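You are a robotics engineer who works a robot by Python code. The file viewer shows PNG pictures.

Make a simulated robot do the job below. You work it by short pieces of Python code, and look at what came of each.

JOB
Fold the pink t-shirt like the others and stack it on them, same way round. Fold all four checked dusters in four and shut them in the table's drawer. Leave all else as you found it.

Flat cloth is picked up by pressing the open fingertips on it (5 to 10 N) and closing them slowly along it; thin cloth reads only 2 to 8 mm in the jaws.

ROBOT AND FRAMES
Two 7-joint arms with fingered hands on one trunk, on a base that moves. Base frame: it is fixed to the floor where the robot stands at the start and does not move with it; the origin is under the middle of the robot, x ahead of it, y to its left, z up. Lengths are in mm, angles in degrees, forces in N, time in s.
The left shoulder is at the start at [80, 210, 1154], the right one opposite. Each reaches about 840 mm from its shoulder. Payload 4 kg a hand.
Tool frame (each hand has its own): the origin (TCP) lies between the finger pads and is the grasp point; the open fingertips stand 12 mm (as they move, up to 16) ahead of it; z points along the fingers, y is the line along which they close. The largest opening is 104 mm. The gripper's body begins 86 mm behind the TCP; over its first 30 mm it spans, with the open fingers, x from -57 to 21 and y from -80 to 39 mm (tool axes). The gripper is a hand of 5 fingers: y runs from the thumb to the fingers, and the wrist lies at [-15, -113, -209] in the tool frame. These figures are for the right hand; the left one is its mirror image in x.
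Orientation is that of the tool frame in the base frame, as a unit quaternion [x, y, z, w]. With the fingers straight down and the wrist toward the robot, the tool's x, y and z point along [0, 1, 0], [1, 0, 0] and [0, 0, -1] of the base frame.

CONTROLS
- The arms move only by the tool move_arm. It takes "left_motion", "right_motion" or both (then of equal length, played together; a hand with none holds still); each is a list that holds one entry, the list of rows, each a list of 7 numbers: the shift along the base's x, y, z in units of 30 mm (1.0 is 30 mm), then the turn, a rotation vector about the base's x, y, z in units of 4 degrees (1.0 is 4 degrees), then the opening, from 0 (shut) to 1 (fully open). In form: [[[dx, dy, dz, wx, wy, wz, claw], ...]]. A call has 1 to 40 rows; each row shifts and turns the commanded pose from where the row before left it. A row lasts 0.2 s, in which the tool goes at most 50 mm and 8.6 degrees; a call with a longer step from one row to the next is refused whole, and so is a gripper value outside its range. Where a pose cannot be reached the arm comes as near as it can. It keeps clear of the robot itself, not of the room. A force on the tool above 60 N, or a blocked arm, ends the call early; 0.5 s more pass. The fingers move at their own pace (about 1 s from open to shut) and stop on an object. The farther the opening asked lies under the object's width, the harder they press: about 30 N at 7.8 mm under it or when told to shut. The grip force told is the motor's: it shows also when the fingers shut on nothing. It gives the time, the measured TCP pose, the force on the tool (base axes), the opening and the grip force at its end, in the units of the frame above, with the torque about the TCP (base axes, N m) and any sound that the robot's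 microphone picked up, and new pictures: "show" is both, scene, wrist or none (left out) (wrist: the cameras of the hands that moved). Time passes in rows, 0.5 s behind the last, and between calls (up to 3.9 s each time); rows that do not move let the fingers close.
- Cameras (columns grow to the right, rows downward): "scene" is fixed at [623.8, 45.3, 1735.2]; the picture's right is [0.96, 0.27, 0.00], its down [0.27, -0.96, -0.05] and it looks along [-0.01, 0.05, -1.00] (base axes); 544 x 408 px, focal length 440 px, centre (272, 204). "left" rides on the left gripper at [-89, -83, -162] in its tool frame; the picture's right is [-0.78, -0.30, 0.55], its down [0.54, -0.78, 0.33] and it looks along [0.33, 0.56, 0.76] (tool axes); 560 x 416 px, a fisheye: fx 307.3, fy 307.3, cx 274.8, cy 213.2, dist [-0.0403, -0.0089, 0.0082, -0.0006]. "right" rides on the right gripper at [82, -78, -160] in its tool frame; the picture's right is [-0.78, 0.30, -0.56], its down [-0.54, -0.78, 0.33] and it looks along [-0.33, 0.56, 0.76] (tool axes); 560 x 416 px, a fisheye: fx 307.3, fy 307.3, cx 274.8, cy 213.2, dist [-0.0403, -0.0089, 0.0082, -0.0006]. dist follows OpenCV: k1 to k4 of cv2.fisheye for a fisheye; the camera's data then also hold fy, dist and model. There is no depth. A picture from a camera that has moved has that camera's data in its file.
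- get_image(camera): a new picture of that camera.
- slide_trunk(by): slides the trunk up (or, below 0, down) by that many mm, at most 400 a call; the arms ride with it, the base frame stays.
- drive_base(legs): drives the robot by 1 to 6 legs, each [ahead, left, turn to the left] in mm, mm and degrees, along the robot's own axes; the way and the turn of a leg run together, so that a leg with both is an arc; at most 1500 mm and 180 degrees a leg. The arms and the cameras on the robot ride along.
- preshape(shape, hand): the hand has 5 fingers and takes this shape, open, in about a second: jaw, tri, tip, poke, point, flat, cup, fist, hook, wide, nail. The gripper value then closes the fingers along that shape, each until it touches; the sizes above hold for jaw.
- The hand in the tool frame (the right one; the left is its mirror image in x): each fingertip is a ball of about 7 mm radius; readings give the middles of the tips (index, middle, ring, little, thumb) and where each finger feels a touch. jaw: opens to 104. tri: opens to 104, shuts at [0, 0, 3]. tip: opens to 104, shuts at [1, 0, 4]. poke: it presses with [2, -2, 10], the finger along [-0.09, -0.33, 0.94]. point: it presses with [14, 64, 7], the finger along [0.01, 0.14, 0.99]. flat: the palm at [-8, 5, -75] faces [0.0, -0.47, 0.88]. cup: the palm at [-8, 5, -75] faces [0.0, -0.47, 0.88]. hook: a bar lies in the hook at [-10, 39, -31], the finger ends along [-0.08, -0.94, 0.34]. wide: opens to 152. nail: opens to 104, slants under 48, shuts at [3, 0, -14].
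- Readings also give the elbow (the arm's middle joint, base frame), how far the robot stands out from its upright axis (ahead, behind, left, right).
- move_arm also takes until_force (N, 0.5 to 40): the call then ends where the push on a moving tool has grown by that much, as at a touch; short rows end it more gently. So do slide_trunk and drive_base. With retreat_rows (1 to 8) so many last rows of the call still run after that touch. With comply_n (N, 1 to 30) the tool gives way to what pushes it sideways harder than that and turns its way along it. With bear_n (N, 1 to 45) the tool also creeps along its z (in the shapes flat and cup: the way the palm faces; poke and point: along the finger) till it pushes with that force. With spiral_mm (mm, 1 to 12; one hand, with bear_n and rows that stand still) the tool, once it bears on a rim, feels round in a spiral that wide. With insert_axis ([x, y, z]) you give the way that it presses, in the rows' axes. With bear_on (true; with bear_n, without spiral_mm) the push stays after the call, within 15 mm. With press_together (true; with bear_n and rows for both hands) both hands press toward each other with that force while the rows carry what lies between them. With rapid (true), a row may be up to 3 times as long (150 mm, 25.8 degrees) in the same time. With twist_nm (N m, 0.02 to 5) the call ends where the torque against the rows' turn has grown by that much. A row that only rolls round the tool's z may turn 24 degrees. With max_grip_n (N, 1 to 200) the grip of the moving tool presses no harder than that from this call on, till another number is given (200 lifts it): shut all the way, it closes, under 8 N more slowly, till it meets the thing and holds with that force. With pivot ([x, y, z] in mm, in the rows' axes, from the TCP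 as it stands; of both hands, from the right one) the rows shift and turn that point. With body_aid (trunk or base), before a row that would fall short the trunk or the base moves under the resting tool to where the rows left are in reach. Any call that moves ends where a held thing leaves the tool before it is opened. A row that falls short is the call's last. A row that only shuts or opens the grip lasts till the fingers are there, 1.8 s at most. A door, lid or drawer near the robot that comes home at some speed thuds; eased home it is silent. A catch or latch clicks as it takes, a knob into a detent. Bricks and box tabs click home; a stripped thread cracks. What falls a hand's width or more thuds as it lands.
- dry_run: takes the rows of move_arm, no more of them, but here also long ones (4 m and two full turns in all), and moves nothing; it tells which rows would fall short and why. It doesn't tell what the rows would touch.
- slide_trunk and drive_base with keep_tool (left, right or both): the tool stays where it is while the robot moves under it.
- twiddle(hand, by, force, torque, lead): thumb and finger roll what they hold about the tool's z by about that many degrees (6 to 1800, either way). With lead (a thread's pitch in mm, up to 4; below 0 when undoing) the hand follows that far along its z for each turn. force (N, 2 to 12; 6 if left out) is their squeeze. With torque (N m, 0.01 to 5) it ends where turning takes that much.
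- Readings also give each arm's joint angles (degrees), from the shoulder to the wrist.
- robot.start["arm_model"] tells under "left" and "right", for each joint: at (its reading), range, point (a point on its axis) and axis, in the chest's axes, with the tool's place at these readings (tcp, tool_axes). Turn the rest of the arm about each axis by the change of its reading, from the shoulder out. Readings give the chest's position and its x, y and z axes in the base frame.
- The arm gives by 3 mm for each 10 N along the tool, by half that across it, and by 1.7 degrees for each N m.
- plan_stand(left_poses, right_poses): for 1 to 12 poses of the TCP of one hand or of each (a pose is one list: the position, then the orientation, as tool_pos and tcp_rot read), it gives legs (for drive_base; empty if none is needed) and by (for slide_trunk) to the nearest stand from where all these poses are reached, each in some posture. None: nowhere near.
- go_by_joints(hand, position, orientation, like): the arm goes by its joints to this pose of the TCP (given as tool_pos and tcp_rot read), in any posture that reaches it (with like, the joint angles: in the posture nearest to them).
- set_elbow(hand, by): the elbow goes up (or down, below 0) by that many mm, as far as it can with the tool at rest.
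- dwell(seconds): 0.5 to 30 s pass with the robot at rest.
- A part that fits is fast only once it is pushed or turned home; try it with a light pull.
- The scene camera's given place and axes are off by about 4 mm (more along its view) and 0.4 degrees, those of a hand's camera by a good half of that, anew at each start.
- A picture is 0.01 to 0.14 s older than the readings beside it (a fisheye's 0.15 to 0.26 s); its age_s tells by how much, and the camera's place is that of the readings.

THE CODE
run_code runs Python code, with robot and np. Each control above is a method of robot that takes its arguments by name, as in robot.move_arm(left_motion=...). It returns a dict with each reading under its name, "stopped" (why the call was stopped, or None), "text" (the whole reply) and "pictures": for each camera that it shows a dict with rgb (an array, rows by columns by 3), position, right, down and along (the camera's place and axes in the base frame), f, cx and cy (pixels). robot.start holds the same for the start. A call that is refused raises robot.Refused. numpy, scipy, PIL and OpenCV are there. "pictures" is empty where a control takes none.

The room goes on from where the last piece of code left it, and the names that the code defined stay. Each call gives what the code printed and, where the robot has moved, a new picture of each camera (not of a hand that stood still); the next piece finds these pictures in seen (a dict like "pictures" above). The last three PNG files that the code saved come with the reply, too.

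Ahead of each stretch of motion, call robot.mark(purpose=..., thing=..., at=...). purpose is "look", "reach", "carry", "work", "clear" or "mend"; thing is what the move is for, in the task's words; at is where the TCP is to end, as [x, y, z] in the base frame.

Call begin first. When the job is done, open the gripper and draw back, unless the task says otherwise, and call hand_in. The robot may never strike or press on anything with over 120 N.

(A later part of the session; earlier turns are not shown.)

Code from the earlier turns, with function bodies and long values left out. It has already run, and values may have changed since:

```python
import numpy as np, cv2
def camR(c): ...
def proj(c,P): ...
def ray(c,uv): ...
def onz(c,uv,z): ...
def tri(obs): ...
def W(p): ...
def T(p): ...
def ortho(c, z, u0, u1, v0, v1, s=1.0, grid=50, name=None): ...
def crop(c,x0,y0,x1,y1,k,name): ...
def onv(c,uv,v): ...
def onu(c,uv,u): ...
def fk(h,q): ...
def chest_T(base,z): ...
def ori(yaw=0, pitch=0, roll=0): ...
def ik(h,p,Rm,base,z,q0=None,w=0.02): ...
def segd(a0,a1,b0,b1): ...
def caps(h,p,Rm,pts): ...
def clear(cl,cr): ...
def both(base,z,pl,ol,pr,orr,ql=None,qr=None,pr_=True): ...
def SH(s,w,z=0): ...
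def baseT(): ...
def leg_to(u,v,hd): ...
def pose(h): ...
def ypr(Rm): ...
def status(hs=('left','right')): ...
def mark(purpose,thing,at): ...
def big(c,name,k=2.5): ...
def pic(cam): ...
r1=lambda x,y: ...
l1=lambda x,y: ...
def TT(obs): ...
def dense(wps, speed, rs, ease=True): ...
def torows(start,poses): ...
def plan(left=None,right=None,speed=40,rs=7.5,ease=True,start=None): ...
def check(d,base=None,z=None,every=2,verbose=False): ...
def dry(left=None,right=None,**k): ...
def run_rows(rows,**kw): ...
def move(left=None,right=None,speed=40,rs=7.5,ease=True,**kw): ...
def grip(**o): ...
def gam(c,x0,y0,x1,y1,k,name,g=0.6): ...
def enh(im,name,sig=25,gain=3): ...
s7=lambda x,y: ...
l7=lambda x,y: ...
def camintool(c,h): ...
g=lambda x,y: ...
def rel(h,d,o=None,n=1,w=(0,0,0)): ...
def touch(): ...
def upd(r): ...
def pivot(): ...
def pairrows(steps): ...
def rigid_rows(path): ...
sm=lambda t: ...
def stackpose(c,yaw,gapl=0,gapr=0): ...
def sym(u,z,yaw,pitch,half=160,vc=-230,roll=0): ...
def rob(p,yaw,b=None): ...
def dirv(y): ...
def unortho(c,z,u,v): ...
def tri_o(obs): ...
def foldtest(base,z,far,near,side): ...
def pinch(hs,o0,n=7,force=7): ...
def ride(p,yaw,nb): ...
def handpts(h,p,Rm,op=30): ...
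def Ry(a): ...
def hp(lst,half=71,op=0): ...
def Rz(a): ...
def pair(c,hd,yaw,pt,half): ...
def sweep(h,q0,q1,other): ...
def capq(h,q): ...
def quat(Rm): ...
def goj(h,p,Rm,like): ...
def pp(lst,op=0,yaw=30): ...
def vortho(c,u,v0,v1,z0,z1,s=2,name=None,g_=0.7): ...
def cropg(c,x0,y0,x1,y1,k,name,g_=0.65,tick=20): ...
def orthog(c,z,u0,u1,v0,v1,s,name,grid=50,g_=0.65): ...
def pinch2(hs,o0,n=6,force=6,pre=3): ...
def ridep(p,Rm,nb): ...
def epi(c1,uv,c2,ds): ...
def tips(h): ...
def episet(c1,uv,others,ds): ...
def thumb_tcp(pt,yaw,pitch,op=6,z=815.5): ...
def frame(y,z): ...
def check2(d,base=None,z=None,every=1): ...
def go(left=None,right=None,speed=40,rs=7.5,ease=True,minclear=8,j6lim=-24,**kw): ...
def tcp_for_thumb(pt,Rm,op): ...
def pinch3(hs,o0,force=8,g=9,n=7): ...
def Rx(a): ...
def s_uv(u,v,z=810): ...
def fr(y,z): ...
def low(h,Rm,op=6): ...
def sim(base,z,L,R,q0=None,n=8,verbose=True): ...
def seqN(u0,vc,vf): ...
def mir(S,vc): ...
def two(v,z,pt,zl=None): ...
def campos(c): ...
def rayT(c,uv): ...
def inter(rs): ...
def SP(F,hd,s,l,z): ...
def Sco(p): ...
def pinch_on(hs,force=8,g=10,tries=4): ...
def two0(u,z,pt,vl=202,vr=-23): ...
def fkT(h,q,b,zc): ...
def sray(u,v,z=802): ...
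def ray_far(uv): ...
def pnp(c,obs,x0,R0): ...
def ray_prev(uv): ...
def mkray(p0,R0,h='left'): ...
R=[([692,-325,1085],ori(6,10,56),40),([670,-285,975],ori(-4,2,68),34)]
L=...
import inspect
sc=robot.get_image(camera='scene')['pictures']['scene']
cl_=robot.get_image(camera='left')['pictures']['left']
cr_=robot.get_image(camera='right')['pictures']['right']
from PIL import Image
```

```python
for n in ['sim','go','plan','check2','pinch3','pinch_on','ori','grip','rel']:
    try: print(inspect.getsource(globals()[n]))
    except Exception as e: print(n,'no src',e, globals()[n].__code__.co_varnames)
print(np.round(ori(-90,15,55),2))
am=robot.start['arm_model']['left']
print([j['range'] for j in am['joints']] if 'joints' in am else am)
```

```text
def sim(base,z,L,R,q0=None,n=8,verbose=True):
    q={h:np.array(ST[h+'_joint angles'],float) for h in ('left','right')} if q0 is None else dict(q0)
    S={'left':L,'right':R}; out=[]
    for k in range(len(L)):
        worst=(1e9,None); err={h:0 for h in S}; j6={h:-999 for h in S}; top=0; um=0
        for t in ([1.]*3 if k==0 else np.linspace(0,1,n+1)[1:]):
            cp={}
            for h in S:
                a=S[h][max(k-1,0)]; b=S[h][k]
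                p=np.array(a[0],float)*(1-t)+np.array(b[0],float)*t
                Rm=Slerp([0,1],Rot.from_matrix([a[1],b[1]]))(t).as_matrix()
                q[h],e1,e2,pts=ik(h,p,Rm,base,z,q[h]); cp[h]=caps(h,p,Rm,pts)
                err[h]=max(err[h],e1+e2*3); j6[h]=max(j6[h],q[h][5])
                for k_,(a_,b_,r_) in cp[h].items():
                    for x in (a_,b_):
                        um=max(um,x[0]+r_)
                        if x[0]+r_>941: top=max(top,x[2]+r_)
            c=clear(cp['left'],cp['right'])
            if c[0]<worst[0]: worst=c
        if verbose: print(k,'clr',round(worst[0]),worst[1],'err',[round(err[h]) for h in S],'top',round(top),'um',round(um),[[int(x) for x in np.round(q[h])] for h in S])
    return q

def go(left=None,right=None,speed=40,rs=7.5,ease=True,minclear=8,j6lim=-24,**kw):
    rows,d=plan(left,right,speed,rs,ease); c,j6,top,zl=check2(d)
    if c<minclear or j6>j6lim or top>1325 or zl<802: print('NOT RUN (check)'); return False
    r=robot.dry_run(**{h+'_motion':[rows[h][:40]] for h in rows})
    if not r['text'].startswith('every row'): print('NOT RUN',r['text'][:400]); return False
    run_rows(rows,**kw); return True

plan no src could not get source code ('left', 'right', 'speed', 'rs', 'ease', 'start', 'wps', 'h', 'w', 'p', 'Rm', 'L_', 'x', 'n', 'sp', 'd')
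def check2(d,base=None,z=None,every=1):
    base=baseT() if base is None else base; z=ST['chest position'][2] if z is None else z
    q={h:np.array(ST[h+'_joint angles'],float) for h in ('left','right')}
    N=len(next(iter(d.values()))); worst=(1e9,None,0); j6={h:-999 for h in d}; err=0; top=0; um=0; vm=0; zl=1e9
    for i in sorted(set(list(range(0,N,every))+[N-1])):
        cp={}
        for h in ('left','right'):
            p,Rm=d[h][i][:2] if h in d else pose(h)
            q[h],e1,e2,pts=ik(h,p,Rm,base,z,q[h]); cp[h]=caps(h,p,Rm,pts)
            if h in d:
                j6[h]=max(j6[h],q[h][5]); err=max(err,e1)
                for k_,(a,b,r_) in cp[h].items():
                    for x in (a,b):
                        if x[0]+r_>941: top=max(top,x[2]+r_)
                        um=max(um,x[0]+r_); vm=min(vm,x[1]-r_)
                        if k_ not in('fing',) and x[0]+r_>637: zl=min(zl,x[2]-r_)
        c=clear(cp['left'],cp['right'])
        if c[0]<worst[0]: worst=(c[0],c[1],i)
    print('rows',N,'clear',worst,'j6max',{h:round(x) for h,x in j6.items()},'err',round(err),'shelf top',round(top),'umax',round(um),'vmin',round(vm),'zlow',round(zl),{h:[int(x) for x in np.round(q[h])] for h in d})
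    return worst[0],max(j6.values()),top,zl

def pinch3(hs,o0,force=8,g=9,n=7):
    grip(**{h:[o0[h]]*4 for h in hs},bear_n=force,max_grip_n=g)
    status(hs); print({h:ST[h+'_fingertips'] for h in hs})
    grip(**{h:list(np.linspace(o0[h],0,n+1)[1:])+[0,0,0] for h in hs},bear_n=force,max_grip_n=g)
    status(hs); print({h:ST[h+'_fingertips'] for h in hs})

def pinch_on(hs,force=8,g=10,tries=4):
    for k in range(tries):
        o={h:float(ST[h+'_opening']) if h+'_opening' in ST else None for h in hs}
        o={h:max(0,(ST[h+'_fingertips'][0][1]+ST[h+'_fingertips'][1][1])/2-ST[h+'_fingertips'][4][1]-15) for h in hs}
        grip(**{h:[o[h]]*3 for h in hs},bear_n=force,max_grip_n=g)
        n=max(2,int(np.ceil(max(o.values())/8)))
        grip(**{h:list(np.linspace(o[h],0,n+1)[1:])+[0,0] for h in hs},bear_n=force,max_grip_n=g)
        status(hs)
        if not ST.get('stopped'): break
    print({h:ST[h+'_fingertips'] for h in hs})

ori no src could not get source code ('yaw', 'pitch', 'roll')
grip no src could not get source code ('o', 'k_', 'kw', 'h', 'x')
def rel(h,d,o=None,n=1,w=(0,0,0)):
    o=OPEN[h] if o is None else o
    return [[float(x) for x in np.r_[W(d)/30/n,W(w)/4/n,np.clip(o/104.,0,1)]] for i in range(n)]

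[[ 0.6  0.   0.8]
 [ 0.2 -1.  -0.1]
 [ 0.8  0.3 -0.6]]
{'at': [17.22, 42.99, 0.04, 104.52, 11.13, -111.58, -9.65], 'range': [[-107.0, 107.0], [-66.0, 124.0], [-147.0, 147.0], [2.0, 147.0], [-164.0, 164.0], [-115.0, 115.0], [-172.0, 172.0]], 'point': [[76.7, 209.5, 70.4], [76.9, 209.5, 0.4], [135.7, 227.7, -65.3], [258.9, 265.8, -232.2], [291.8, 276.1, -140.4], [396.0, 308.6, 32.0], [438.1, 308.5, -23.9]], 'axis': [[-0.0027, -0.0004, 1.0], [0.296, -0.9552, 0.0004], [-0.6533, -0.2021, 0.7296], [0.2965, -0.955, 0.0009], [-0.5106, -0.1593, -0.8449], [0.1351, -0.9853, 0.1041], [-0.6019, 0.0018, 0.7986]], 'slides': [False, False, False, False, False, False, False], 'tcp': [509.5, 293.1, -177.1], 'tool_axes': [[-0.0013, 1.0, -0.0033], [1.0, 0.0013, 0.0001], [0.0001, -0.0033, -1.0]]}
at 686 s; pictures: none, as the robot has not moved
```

```python
Rp=((600,-420,1000),ori(-4,2,60))
def tst(base,z,L):
    print('--',base,z); sim(base,z,L,[Rp]*len(L))
S0=((708,-109,1185),ori(0,27,6))
tst((198,-104,0),1224,[S0,((705,-120,1185),ori(-45,20,30)),((700,-140,1185),ori(-90,15,55)),((680,-250,1185),ori(-130,15,58)),((660,-430,1150),ori(-130,15,58)),((720,-370,1130),ori(-130,15,58)),((850,-240,980),ori(-100,25,45)),((955,-135,850),ori(-55,38,15))])
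tst((198,-104,0),1224,[S0,((750,-200,1185),ori(-30,20,30)),((850,-330,1185),ori(-60,15,55)),((950,-400,1150),ori(-60,15,55)),((900,-350,1130),ori(-60,15,55)),((800,-250,1000),ori(-40,25,50)),((690,-130,850),ori(-10,35,30))])
```

```text
-- (198, -104, 0) 1224
0 clr 210 ('fore', 'up') err [0, 0] top 0 um 736 [[-23, 58, -25, 104, -26, -110, 25], [57, 20, -2, 96, 74, -108, 1]]
1 clr 209 ('cam', 'up') err [0, 0] top 0 um 737 [[-14, 57, -25, 110, 1, -102, -9], [57, 20, -2, 96, 74, -108, 1]]
2 clr 212 ('cam', 'up') err [0, 0] top 0 um 737 [[0, 48, -25, 115, 33, -80, -50], [57, 20, -2, 96, 74, -108, 1]]
3 clr 220 ('fing', 'fing') err [0, 0] top 0 um 730 [[-5, 54, -22, 90, 73, -76, -86], [57, 20, -2, 96, 74, -108, 1]]
4 clr 86 ('fing', 'hand') err [0, 0] top 0 um 710 [[-27, 60, -28, 69, 62, -54, -86], [57, 20, -2, 96, 74, -108, 1]]
5 clr 89 ('fing', 'hand') err [0, 0] top 0 um 752 [[-19, 59, -25, 66, 71, -59, -98], [57, 20, -2, 96, 74, -108, 1]]
6 clr 137 ('fing', 'hand') err [0, 0] top 0 um 884 [[-10, 47, -17, 54, 71, -47, -102], [57, 20, -2, 96, 74, -108, 1]]
7 clr 248 ('hand', 'fing') err [2, 0] top 982 um 989 [[-10, 61, 8, 2, 99, -34, -130], [57, 20, -2, 96, 74, -108, 1]]
-- (198, -104, 0) 1224
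0 clr 210 ('fore', 'up') err [0, 0] top 0 um 736 [[-23, 58, -25, 104, -26, -110, 25], [57, 20, -2, 96, 74, -108, 1]]
1 clr 205 ('fore', 'up') err [0, 0] top 0 um 780 [[-27, 67, -30, 83, -15, -98, 8], [57, 20, -2, 96, 74, -108, 1]]
2 clr 152 ('cam', 'hand') err [0, 0] top 0 um 881 [[-33, 78, -38, 46, -10, -60, -7], [57, 20, -2, 96, 74, -108, 1]]
3 clr 136 ('cam', 'hand') err [56, 0] top 1247 um 981 [[-43, 91, -43, 2, -12, -29, 4], [57, 20, -2, 96, 74, -108, 1]]
4 clr 120 ('cam', 'hand') err [47, 0] top 1240 um 975 [[-38, 83, -46, 21, -9, -43, 2], [57, 20, -2, 96, 74, -108, 1]]
5 clr 46 ('cam', 'fing') err [0, 0] top 0 um 918 [[-25, 52, -53, 62, -35, -71, 32], [57, 20, -2, 96, 74, -108, 1]]
6 clr 51 ('cam', 'fing') err [0, 0] top 0 um 815 [[-14, 21, -58, 74, -59, -83, 68], [57, 20, -2, 96, 74, -108, 1]]
at 686 s; pictures: none, as the robot has not moved
```

```python
mark('carry','blue duster',(700,-140,1192))
ok=go(left=[((705,-120,1190),ori(-45,20,30),0),((700,-140,1192),ori(-92,15,55),0)],right=[((660,-320,980),ori(-4,2,68),34),((650,-355,985),ori(-4,2,68),34)],speed=25,rs=6)
status()
def shots(hs=('left','right')):
    global sc,cl_,cr_
    sc=robot.get_image(camera='scene')['pictures']['scene']
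    cl_=robot.get_image(camera='left')['pictures']['left']
    cr_=robot.get_image(camera='right')['pictures']['right']
    Image.fromarray(sc['rgb']).resize((1088,816),Image.LANCZOS).save('s.png')
    if 'left' in hs: Image.fromarray(cl_['rgb']).resize((1120,832),Image.LANCZOS).save('l.png')
    if 'right' in hs: Image.fromarray(cr_['rgb']).resize((1120,832),Image.LANCZOS).save('r.png')
shots(())
```

```text
rows 16 clear (208, ('cam', 'up'), 5) j6max {'left': -81, 'right': -83} err 0 shelf top 0 umax 737 vmin -598 zlow 940 {'left': [0, 49, -24, 114, 37, -81, -52], 'right': [48, 15, -5, 94, 76, -94, 3]}
  >> left joints allow a turn about the tool's z of: [170.0, -260.0] | right joints allow a turn about the tool's z of: [180.0, -100.0] | stops so far: 1
t 689.9 stopped None base [ 198.1 -103.9    0.3] chest z 1224.2
  left [ 700.5 -139.7 1192.3] ypr [-92.1  15.3  55.1] w 0.0 g 16.9 F [ 1.  -2.3 -2.2] q [  0  49 -24 115  36 -81 -52] elb [ 490.2  116.8 1013. ]
  right [ 650.1 -355.   985.6] ypr [-4.1  2.2 67.8] w 35.6 g 0.0 F [ 0.1  3.3 -0.9] q [ 47  15  -4  94  76 -95   3] elb [ 315.1 -356.4  929. ]
at 690 s; pictures: scene, right, left, s.png
```

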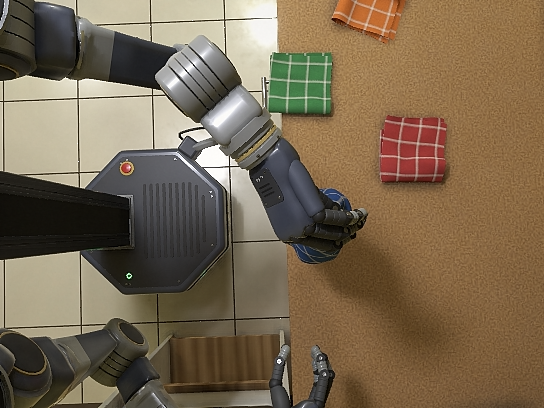

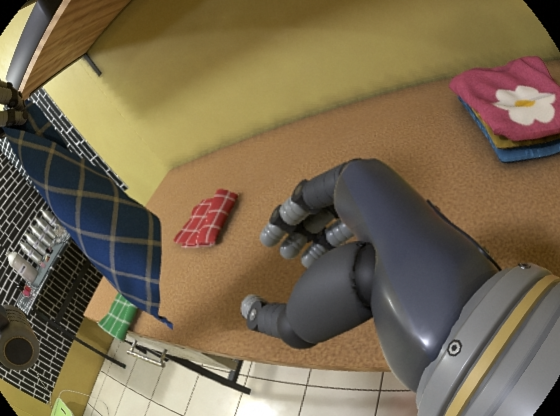

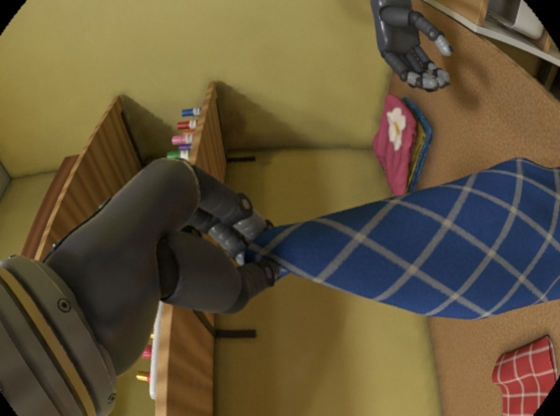

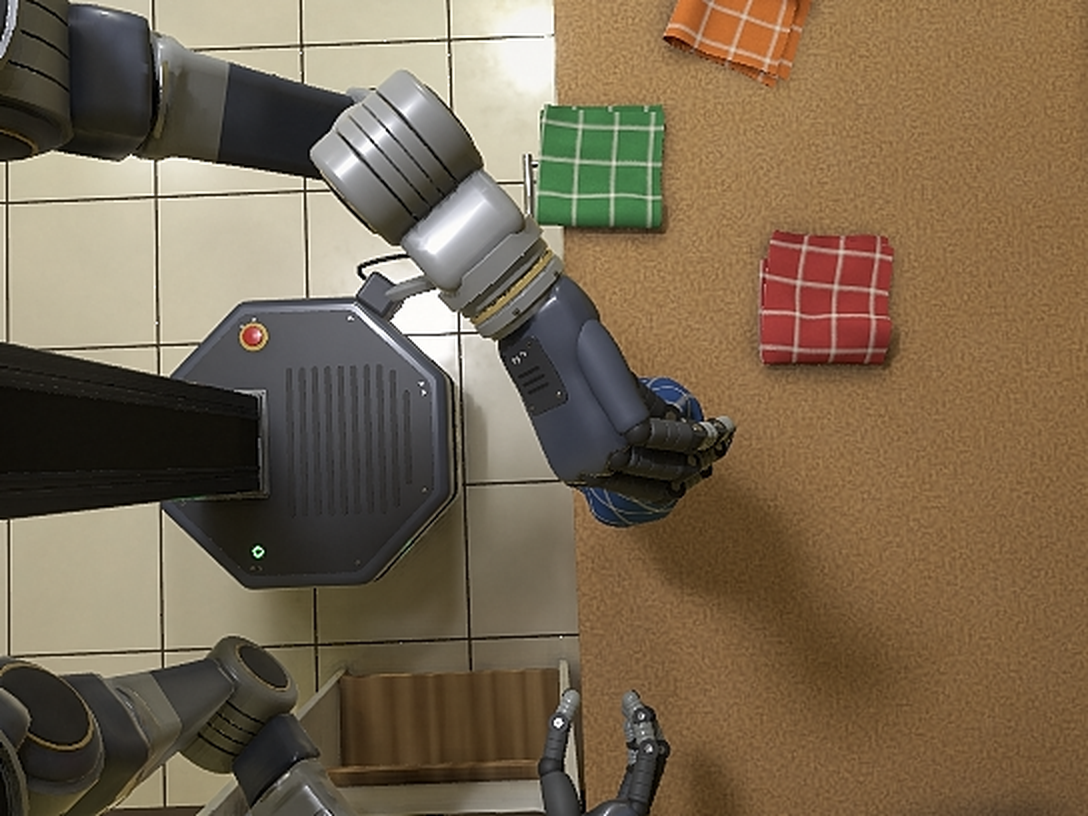

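```python
cropg(cr_,0,60,220,350,4,'a.png',g_=0.5)
cropg(sc,270,165,390,285,8,'b.png',g_=0.55)
cropg(cl_,220,120,560,350,3.3,'c.png',g_=0.7)
```

```text
at 690 s; pictures: a.png, b.png, c.png
```

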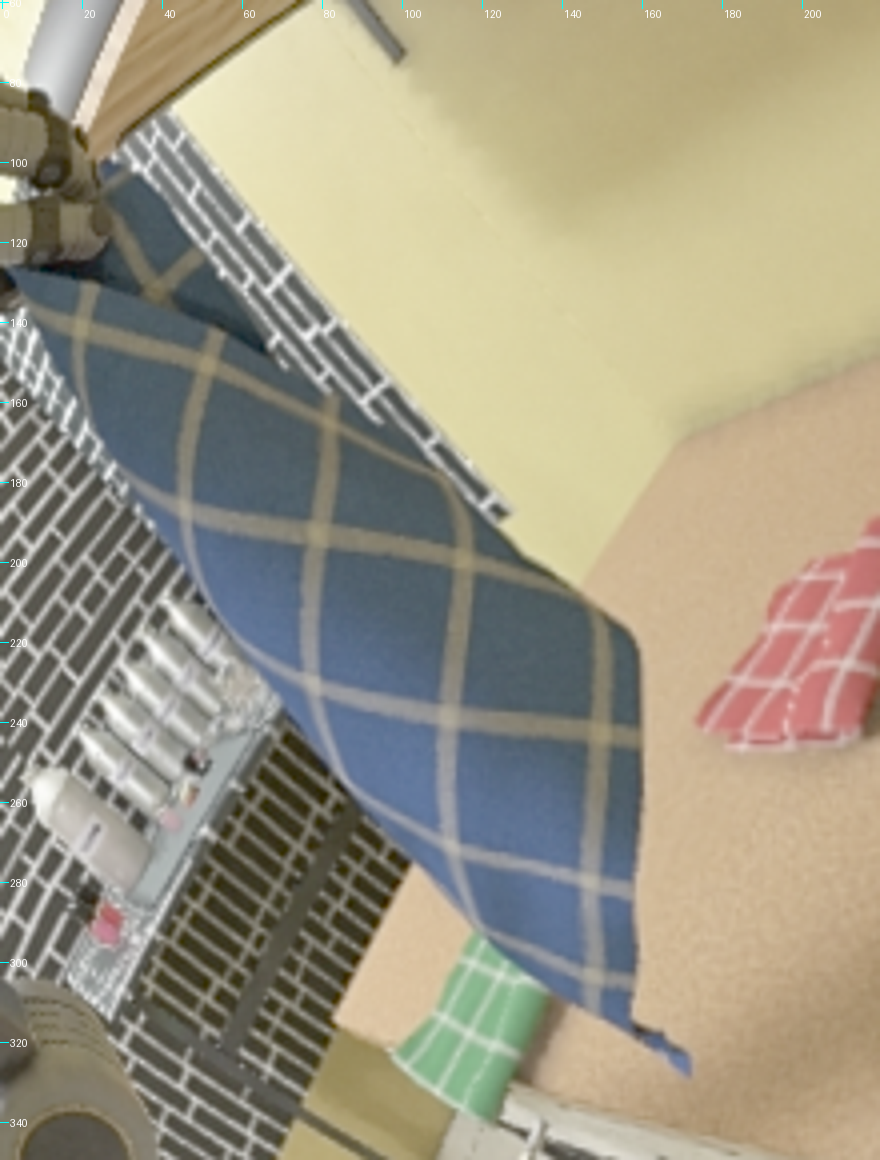

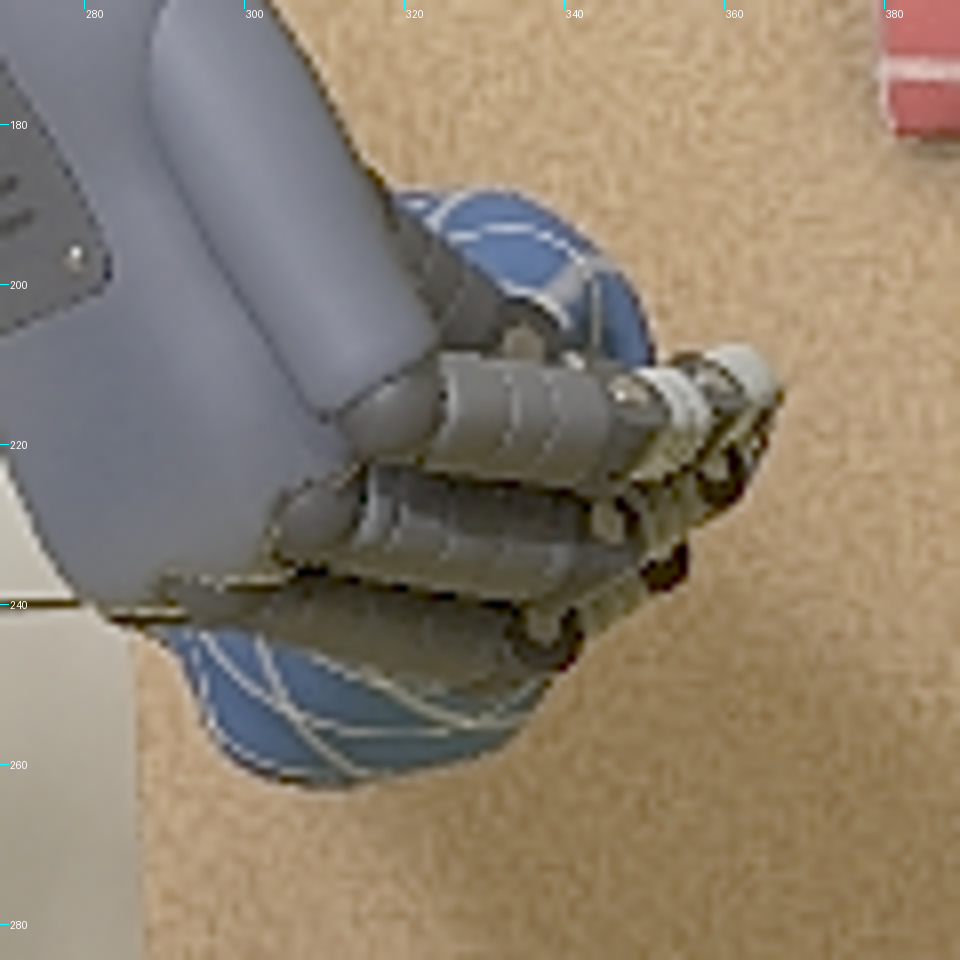

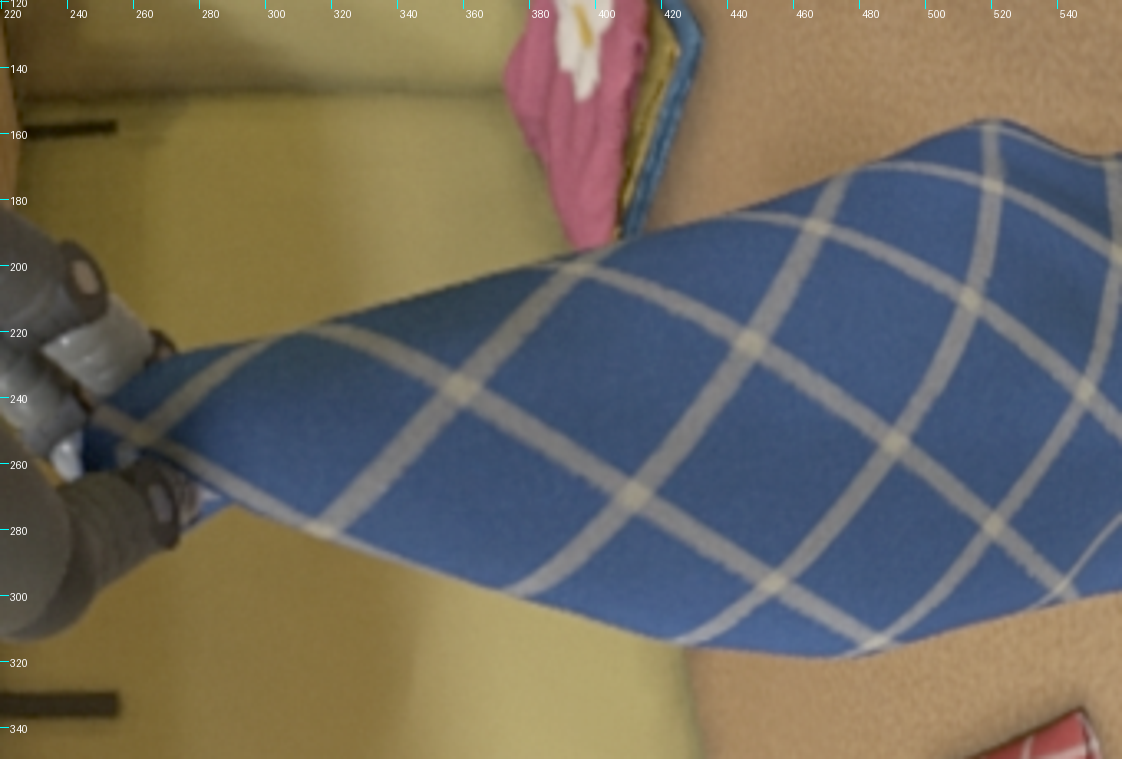

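```python
d_=np.array([-.7071,.7071])
def P_(s,z,S=(960,-400)): return (S[0]+d_[0]*s,S[1]+d_[1]*s,z)
for nb,cz in [((240,-230,0),1224),((270,-230,0),1180),((290,-230,0),1150)]:
    pl,Rl=ridep(*pose('left'),nb); pr,Rr=ridep(*pose('right'),nb)
    L=[(pl,Rl),(P_(0,1170),ori(-100,12,60)),(P_(50,1152),ori(-100,12,60)),(P_(100,1125),ori(-95,14,58)),(P_(220,1020),ori(-70,20,52)),(P_(340,905),ori(-35,30,42)),(P_(400,860),ori(-20,35,32))]
    print('--',nb,cz,np.round(pl),np.round(pr)); sim(nb,cz,L,[(pr,Rr)]*len(L))
```

```text
-- (240, -230, 0) 1224 [ 658.  -11. 1192.] [ 609. -227.  986.]
0 clr 253 ('up', 'fing') err [0, 0] top 0 um 691 [[35, 44, 6, 123, 83, -110, -70], [33, -24, -30, 125, 51, -62, 10]]
1 clr 104 ('up', 'fing') err [0, 0] top 1259 um 992 [[-17, 73, -17, 44, 51, -46, -92], [33, -24, -30, 125, 51, -62, 10]]
2 clr 99 ('up', 'fing') err [0, 0] top 1257 um 988 [[-12, 63, -18, 62, 48, -52, -86], [33, -24, -30, 125, 51, -62, 10]]
3 clr 97 ('fore', 'fing') err [0, 0] top 1183 um 952 [[-9, 52, -18, 77, 40, -55, -77], [33, -24, -30, 125, 51, -62, 10]]
4 clr -6 ('cam', 'fing') err [0, 0] top 0 um 911 [[-12, 19, -15, 104, 6, -48, -50], [33, -24, -30, 125, 51, -62, 10]]
5 clr -24 ('cam', 'fing') err [0, 0] top 0 um 825 [[-18, -9, -18, 107, -62, -38, 24], [33, -24, -30, 125, 51, -62, 10]]
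6 clr -2 ('wrist', 'fing') err [0, 0] top 0 um 743 [[-16, -20, -17, 105, -82, -39, 55], [33, -24, -30, 125, 51, -62, 10]]
-- (270, -230, 0) 1180 [ 628.  -11. 1192.] [ 579. -227.  986.]
0 clr 247 ('up', 'fing') err [0, 0] top 0 um 661 [[42, 55, 10, 128, 98, -115, -51], [32, -38, -28, 139, 48, -67, 8]]
1 clr 99 ('up', 'fing') err [0, 0] top 1259 um 992 [[-14, 75, -25, 53, 50, -51, -80], [32, -38, -28, 139, 48, -67, 8]]
2 clr 98 ('up', 'fing') err [0, 0] top 1257 um 988 [[-9, 66, -25, 69, 47, -56, -75], [32, -38, -28, 139, 48, -67, 8]]
3 clr 103 ('up', 'fing') err [0, 0] top 1183 um 952 [[-5, 56, -26, 84, 40, -60, -66], [32, -38, -28, 139, 48, -67, 8]]
4 clr 2 ('cam', 'fing') err [0, 0] top 0 um 911 [[-5, 22, -26, 113, 3, -58, -42], [32, -38, -28, 139, 48, -67, 8]]
5 clr -48 ('cam', 'fing') err [0, 0] top 0 um 825 [[-8, -13, -30, 117, -59, -43, 14], [32, -38, -28, 139, 48, -67, 8]]
6 clr -4 ('wrist', 'fing') err [0, 0] top 0 um 743 [[-6, -27, -27, 116, -81, -38, 46], [32, -38, -28, 139, 48, -67, 8]]
-- (290, -230, 0) 1150 [ 608.  -12. 1192.] [ 559. -227.  986.]
0 clr 236 ('up', 'fing') err [0, 8] top 0 um 641 [[47, 65, 13, 128, 109, -114, -39], [30, -49, -24, 147, 50, -68, 3]]
1 clr 117 ('up', 'fing') err [0, 8] top 1259 um 992 [[-11, 78, -31, 57, 52, -53, -72], [25, -48, -22, 147, 50, -65, 5]]
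2 clr 118 ('up', 'fing') err [0, 8] top 1257 um 988 [[-5, 70, -32, 73, 49, -57, -67], [20, -46, -20, 147, 50, -62, 8]]
3 clr 126 ('up', 'fing') err [0, 8] top 1183 um 952 [[0, 61, -33, 88, 42, -62, -57], [16, -45, -18, 147, 50, -59, 11]]
4 clr 14 ('cam', 'hand') err [0, 8] top 0 um 911 [[2, 28, -37, 118, 3, -66, -35], [11, -44, -16, 147, 50, -57, 13]]
5 clr -42 ('cam', 'fing') err [0, 8] top 0 um 825 [[1, -16, -40, 123, -58, -47, 8], [7, -43, -13, 147, 49, -54, 16]]
6 clr -4 ('wrist', 'fing') err [0, 8] top 0 um 743 [[0, -33, -33, 123, -81, -36, 40], [3, -43, -11, 147, 49, -52, 18]]
at 690 s; pictures: none, as the robot has not moved
```

```python
b0=baseT()
for nb,cz in [((240,-230,0),1224),((215,-230,0),1224)]:
    dd=np.array([nb[0]-b0[0],nb[1]-b0[1],cz-1224])
    pl,Rl=pose('left'); pr,Rr=pose('right'); pl=pl+dd; pr=pr+dd
    L=[(pl,Rl),(P_(0,1170),ori(-105,12,60)),(P_(50,1152),ori(-105,12,60)),(P_(100,1125),ori(-100,14,58)),(P_(220,1020),ori(-75,20,52)),(P_(340,905),ori(-35,30,42)),(P_(400,860),ori(-15,35,30))]
    print('--',nb,cz,np.round(pl),np.round(pr)); sim(nb,cz,L,[(pr,Rr)]*len(L))
```

```text
-- (240, -230, 0) 1224 [ 742. -266. 1192.] [ 692. -481.  986.]
0 clr 260 ('fing', 'fing') err [0, 0] top 0 um 775 [[0, 49, -23, 114, 37, -81, -52], [47, 15, -4, 94, 75, -94, 3]]
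1 clr 244 ('hand', 'fing') err [0, 0] top 1259 um 992 [[-15, 75, -19, 40, 61, -48, -101], [47, 15, -4, 94, 75, -94, 3]]
2 clr 242 ('hand', 'hand') err [0, 0] top 1257 um 988 [[-10, 64, -20, 58, 58, -53, -94], [47, 15, -4, 94, 75, -94, 3]]
3 clr 223 ('hand', 'fing') err [0, 0] top 1183 um 952 [[-6, 53, -21, 75, 50, -55, -83], [47, 15, -4, 94, 75, -94, 3]]
4 clr 191 ('hand', 'fing') err [0, 0] top 0 um 911 [[-6, 19, -18, 104, 17, -48, -58], [47, 15, -4, 94, 75, -94, 3]]
5 clr 192 ('hand', 'fing') err [0, 0] top 0 um 826 [[-11, -10, -23, 107, -62, -37, 23], [47, 15, -4, 94, 75, -94, 3]]
6 clr 216 ('cam', 'up') err [0, 0] top 0 um 743 [[-9, -19, -24, 104, -82, -42, 56], [47, 15, -4, 94, 75, -94, 3]]
-- (215, -230, 0) 1224 [ 717. -266. 1192.] [ 667. -481.  986.]
0 clr 260 ('fing', 'fing') err [0, 0] top 0 um 750 [[0, 49, -23, 114, 37, -81, -52], [47, 15, -4, 94, 75, -94, 3]]
1 clr 249 ('hand', 'fing') err [0, 0] top 1259 um 992 [[-17, 81, -16, 27, 65, -47, -110], [47, 15, -4, 94, 75, -94, 3]]
2 clr 256 ('cam', 'fing') err [0, 0] top 1257 um 988 [[-11, 68, -18, 50, 60, -52, -100], [47, 15, -4, 94, 75, -94, 3]]
3 clr 237 ('hand', 'fing') err [0, 0] top 1183 um 952 [[-7, 57, -19, 68, 53, -54, -88], [47, 15, -4, 94, 75, -94, 3]]
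4 clr 199 ('hand', 'fing') err [0, 0] top 0 um 911 [[-7, 23, -16, 99, 19, -47, -60], [47, 15, -4, 94, 75, -94, 3]]
5 clr 200 ('hand', 'fing') err [0, 0] top 0 um 826 [[-17, -5, -16, 103, -58, -37, 21], [47, 15, -4, 94, 75, -94, 3]]
6 clr 230 ('cam', 'fing') err [0, 0] top 0 um 743 [[-16, -14, -18, 102, -77, -44, 54], [47, 15, -4, 94, 75, -94, 3]]
at 690 s; pictures: none, as the robot has not moved
```

```python
mark('carry','blue duster',P_(220,1020))
upd(robot.drive_base(legs=[leg_to(230,-228,0)])); status()
ok=go(left=[((880,-380,1192),ori(-102,12,60),0),(P_(0,1178),ori(-108,12,60),0),(P_(50,1153),ori(-108,12,60),0),(P_(100,1125),ori(-104,14,58),0),(P_(220,1022),ori(-85,18,54),0)],speed=22,rs=5)
status(); shots(())
cropg(cr_,0,60,330,350,3.2,'a.png',g_=0.55)
```

```text
t 691.8 stopped None base [ 225.9 -223.5   -0.1] chest z 1224.2
  left [ 732.9 -266.7 1191.8] ypr [-92.3  15.2  55. ] w 0.0 g 16.7 F [ 0.4 -2.4 -1.8] q [  0  49 -24 115  36 -81 -52] elb [ 523.5   -8.4 1013. ]
  right [ 682.4 -481.   985. ] ypr [-4.4  2.  68.1] w 35.6 g 0.0 F [-0.5  2.5 -0.7] q [ 47  15  -4  94  76 -94   3] elb [ 346.9 -480.   929. ]
rows 26 clear (198, ('hand', 'fing'), 24) j6max {'left': -49} err 0 shelf top 1272 umax 992 vmin -432 zlow 999 {'left': [-2, 24, -18, 99, 34, -50, -75]}
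  >> left joints allow a turn about the tool's z of: [230.0, -40.0] | stops so far: 1
t 698.4 stopped None base [ 225.9 -223.5    0. ] chest z 1224.2
  left [ 803.6 -243.7 1022.4] ypr [-85.   18.   54.1] w 0.0 g 17.3 F [ 0.3 -2.5 -1.4] q [  2  22 -22 102  34 -50 -74] elb [406.8  -5.6 940. ]
  right [ 681.9 -479.3  985.7] ypr [-4.4  2.  68. ] w 35.6 g 0.1 F [-0.1  2.  -1.4] q [ 47  15  -4  94  76 -94   3] elb [ 346.9 -480.   929. ]
at 699 s; pictures: scene, right, left, s.png, a.png
```

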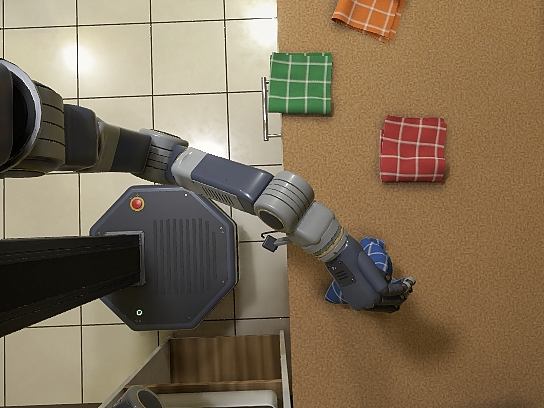

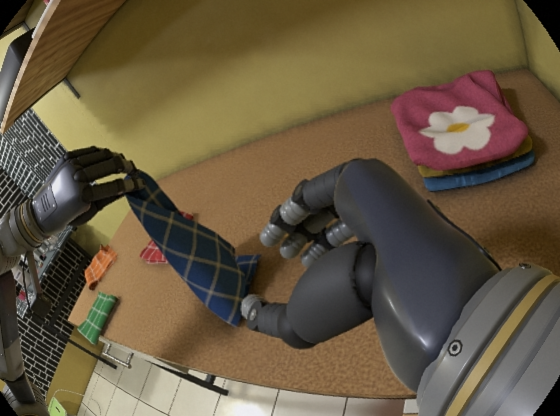

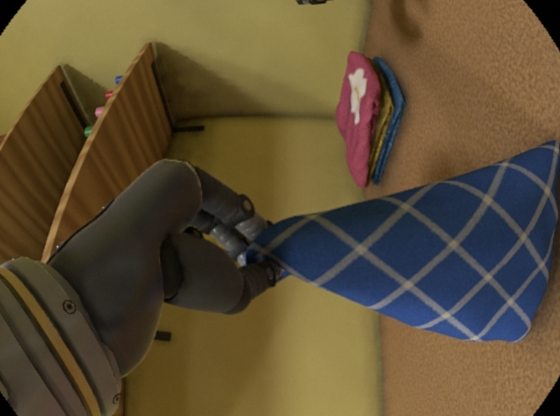

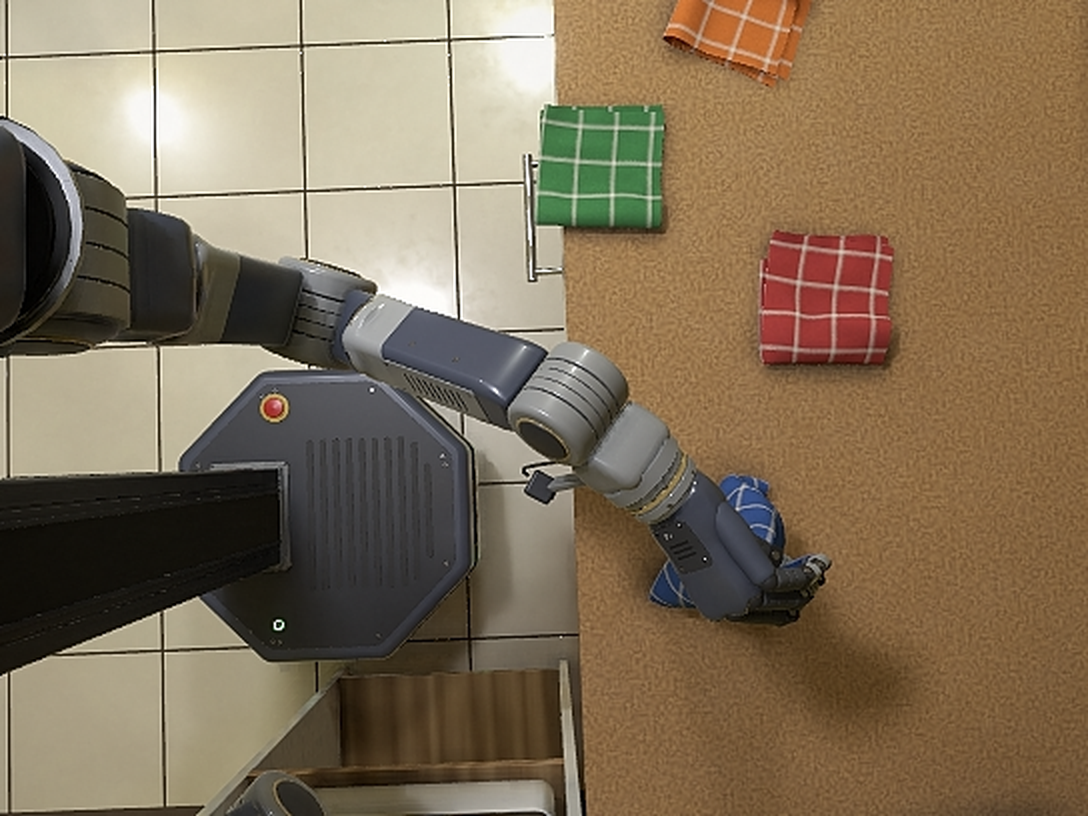

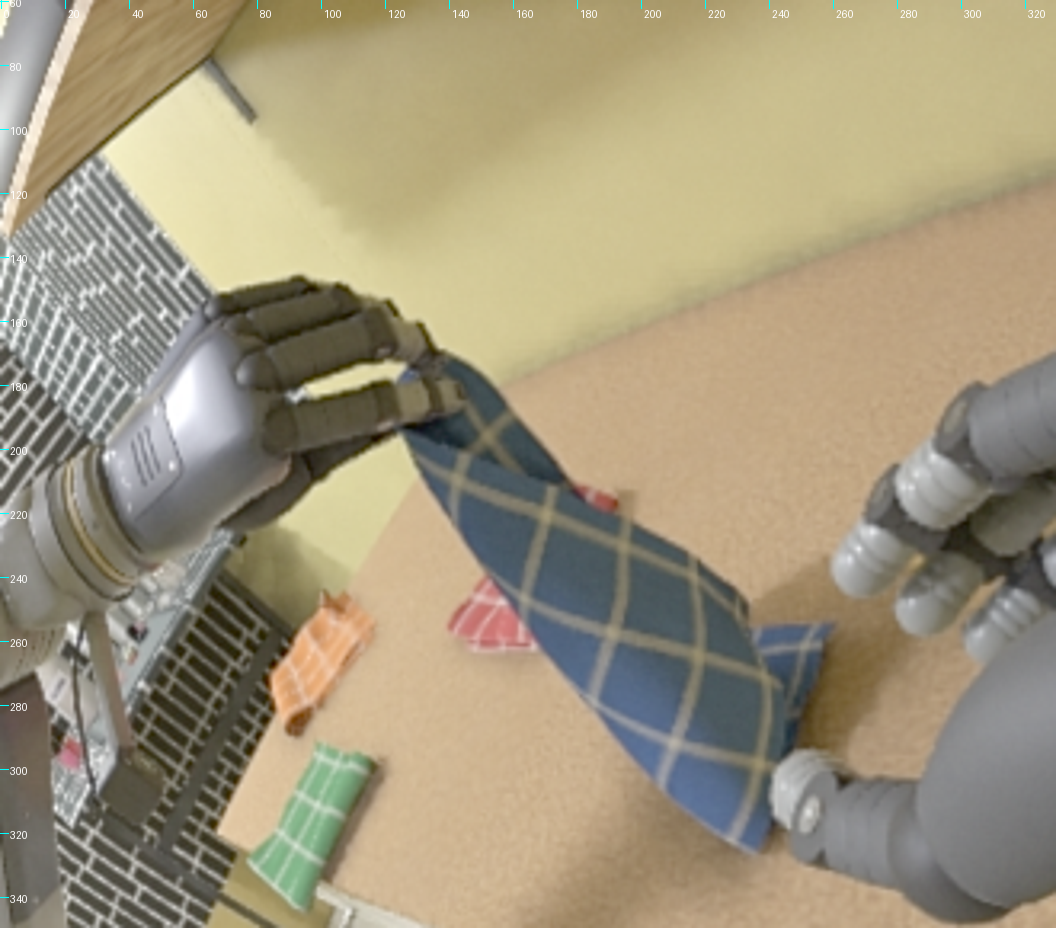

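```python
mark('carry','blue duster',(682,-120,850))
ok=go(left=[(P_(285,935),ori(-60,25,48),0),(P_(345,875),ori(-38,30,40),0),((682,-120,850),ori(-22,34,28),0)],speed=20,rs=5)
status(); shots(())
orthog(sc,803,600,1020,-450,-30,2.4,'a.png')
cropg(cr_,100,180,320,380,4.5,'b.png',g_=0.55)
```

```text
rows 14 clear (195, ('hand', 'fing'), 1) j6max {'left': -24} err 0 shelf top 0 umax 832 vmin -284 zlow 860 {'left': [7, -20, -29, 103, -73, -24, 44]}
NOT RUN (check)
t 698.4 stopped None base [ 225.9 -223.5    0. ] chest z 1224.2
  left [ 803.6 -243.7 1022.4] ypr [-85.   18.   54.1] w 0.0 g 17.3 F [ 0.3 -2.5 -1.4] q [  2  22 -22 102  34 -50 -74] elb [406.8  -5.6 940. ]
  right [ 681.9 -479.3  985.7] ypr [-4.4  2.  68. ] w 35.6 g 0.1 F [-0.1  2.  -1.4] q [ 47  15  -4  94  76 -94   3] elb [ 346.9 -480.   929. ]
at 699 s; pictures: s.png, a.png, b.png
```

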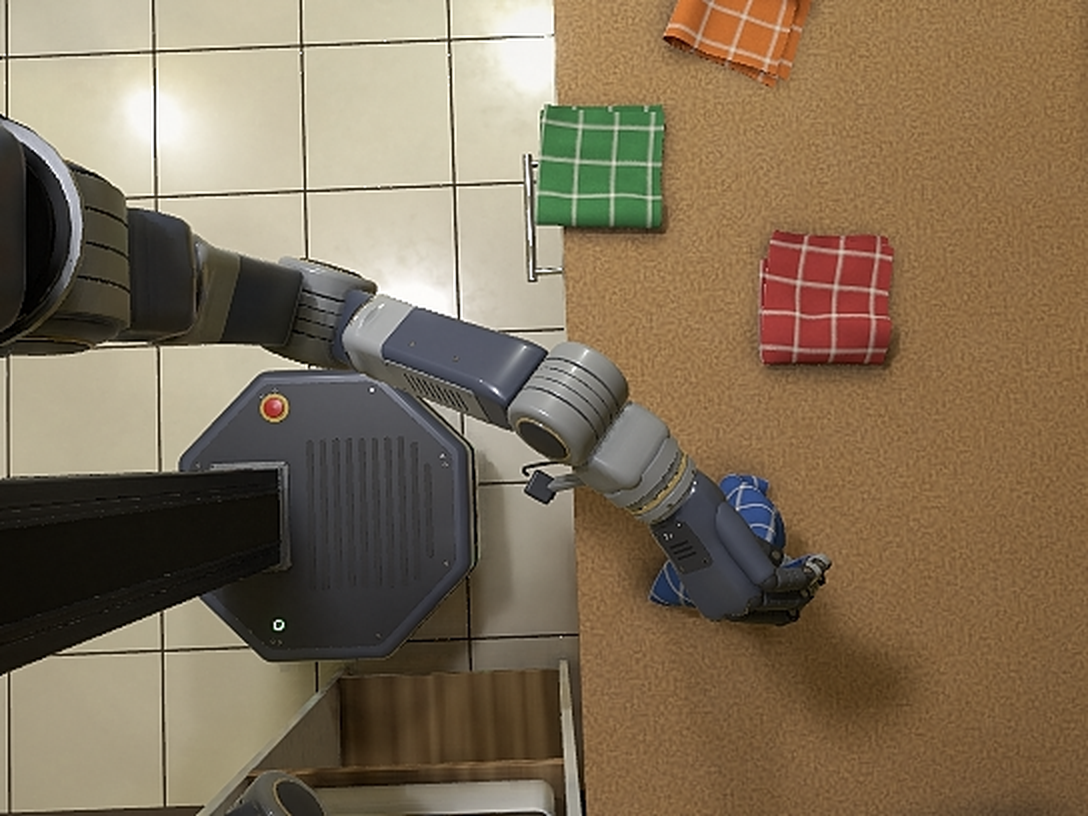

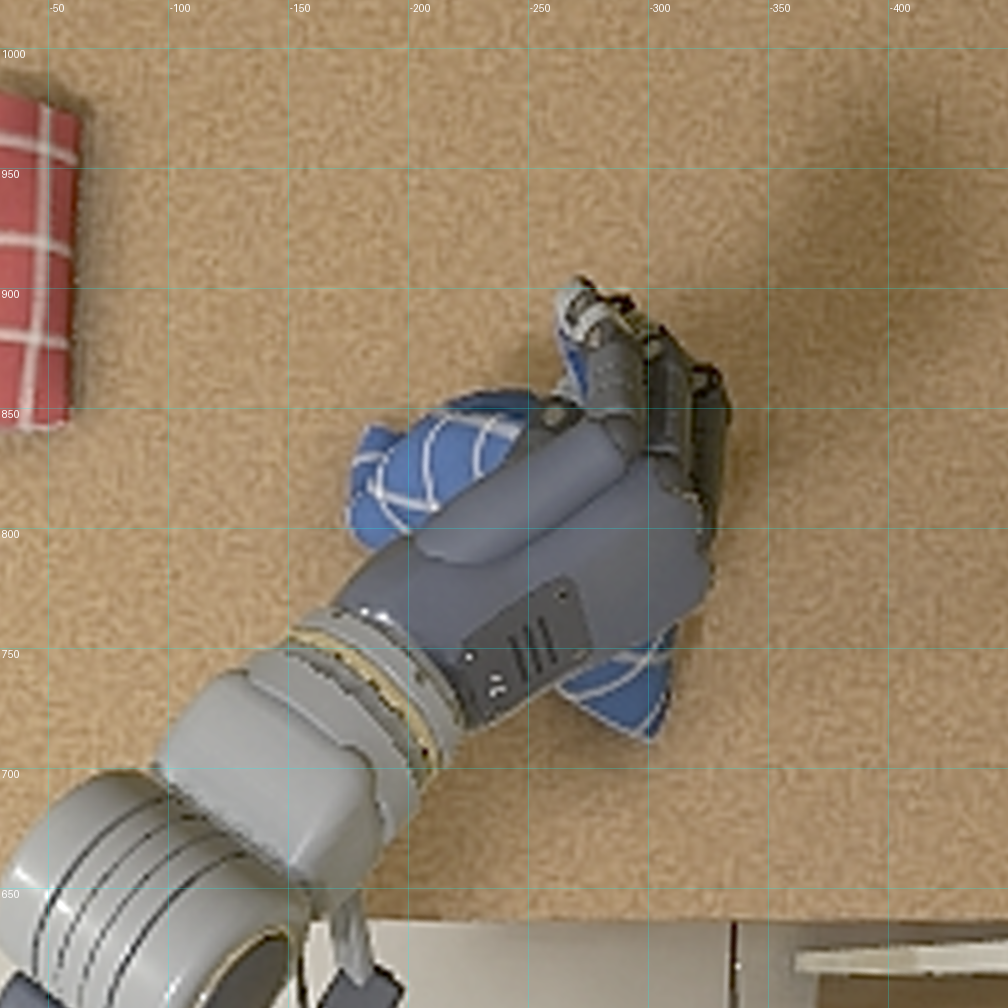

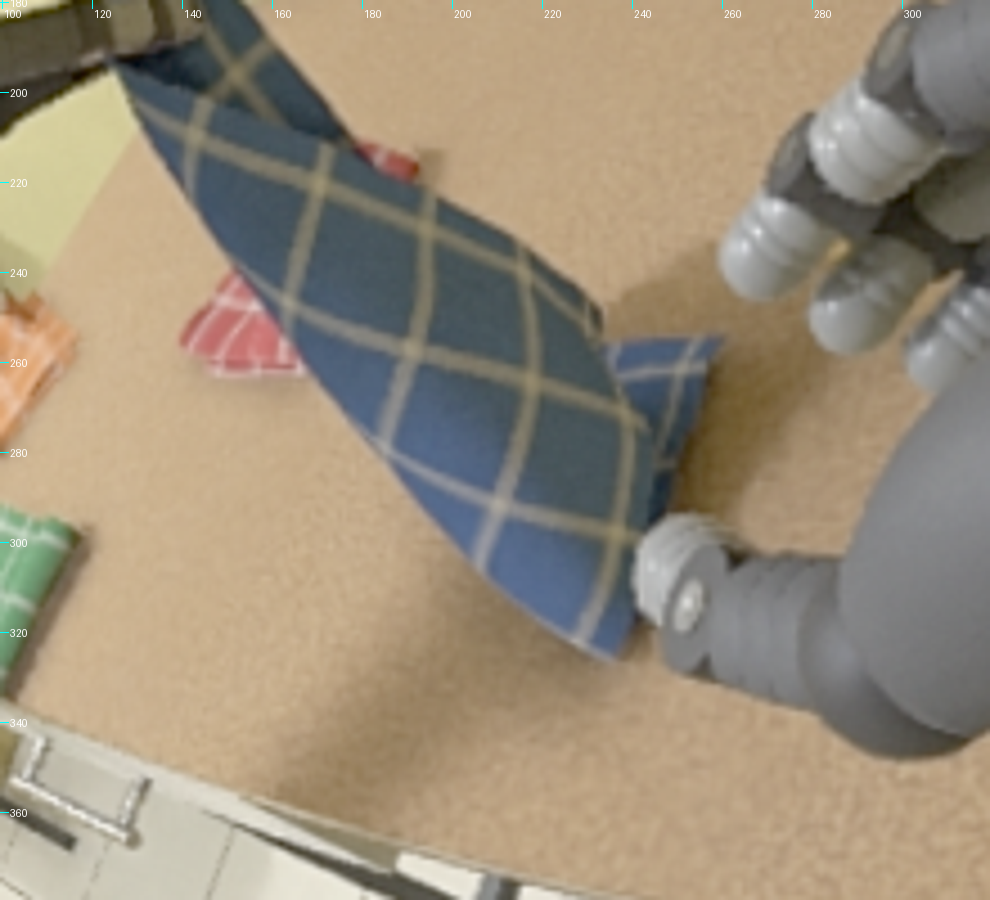

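```python
ok=go(left=[(P_(285,935),ori(-60,16,44),0),(P_(345,875),ori(-36,20,34),0),((682,-120,845),ori(-18,24,24),0)],speed=20,rs=5)
status(); shots(())
orthog(sc,803,600,1020,-450,-30,2.4,'a.png')
cropg(cr_,100,180,320,380,4.5,'b.png',g_=0.55)
```

```text
rows 15 clear (194, ('hand', 'fing'), 1) j6max {'left': -41} err 0 shelf top 0 umax 832 vmin -284 zlow 860 {'left': [-5, -13, -23, 106, -48, -41, 25]}
  >> left joints allow a turn about the tool's z of: [140.0, -170.0] | stops so far: 1
t 702.5 stopped None base [ 225.9 -223.5    0. ] chest z 1224.2
  left [ 681.5 -119.1  844.6] ypr [-18.   23.9  24.3] w 0.0 g 17.0 F [ 0.1 -2.1 -1.8] q [ -4 -15 -23 108 -49 -40  25] elb [215.1  -0.8 939. ]
  right [ 682.  -479.2  985.6] ypr [-4.4  2.  68. ] w 35.6 g 0.0 F [-0.4  2.7 -2.1] q [ 47  15  -4  94  76 -94   3] elb [ 346.9 -480.   930. ]
at 703 s; pictures: scene, left, s.png, a.png, b.png
```

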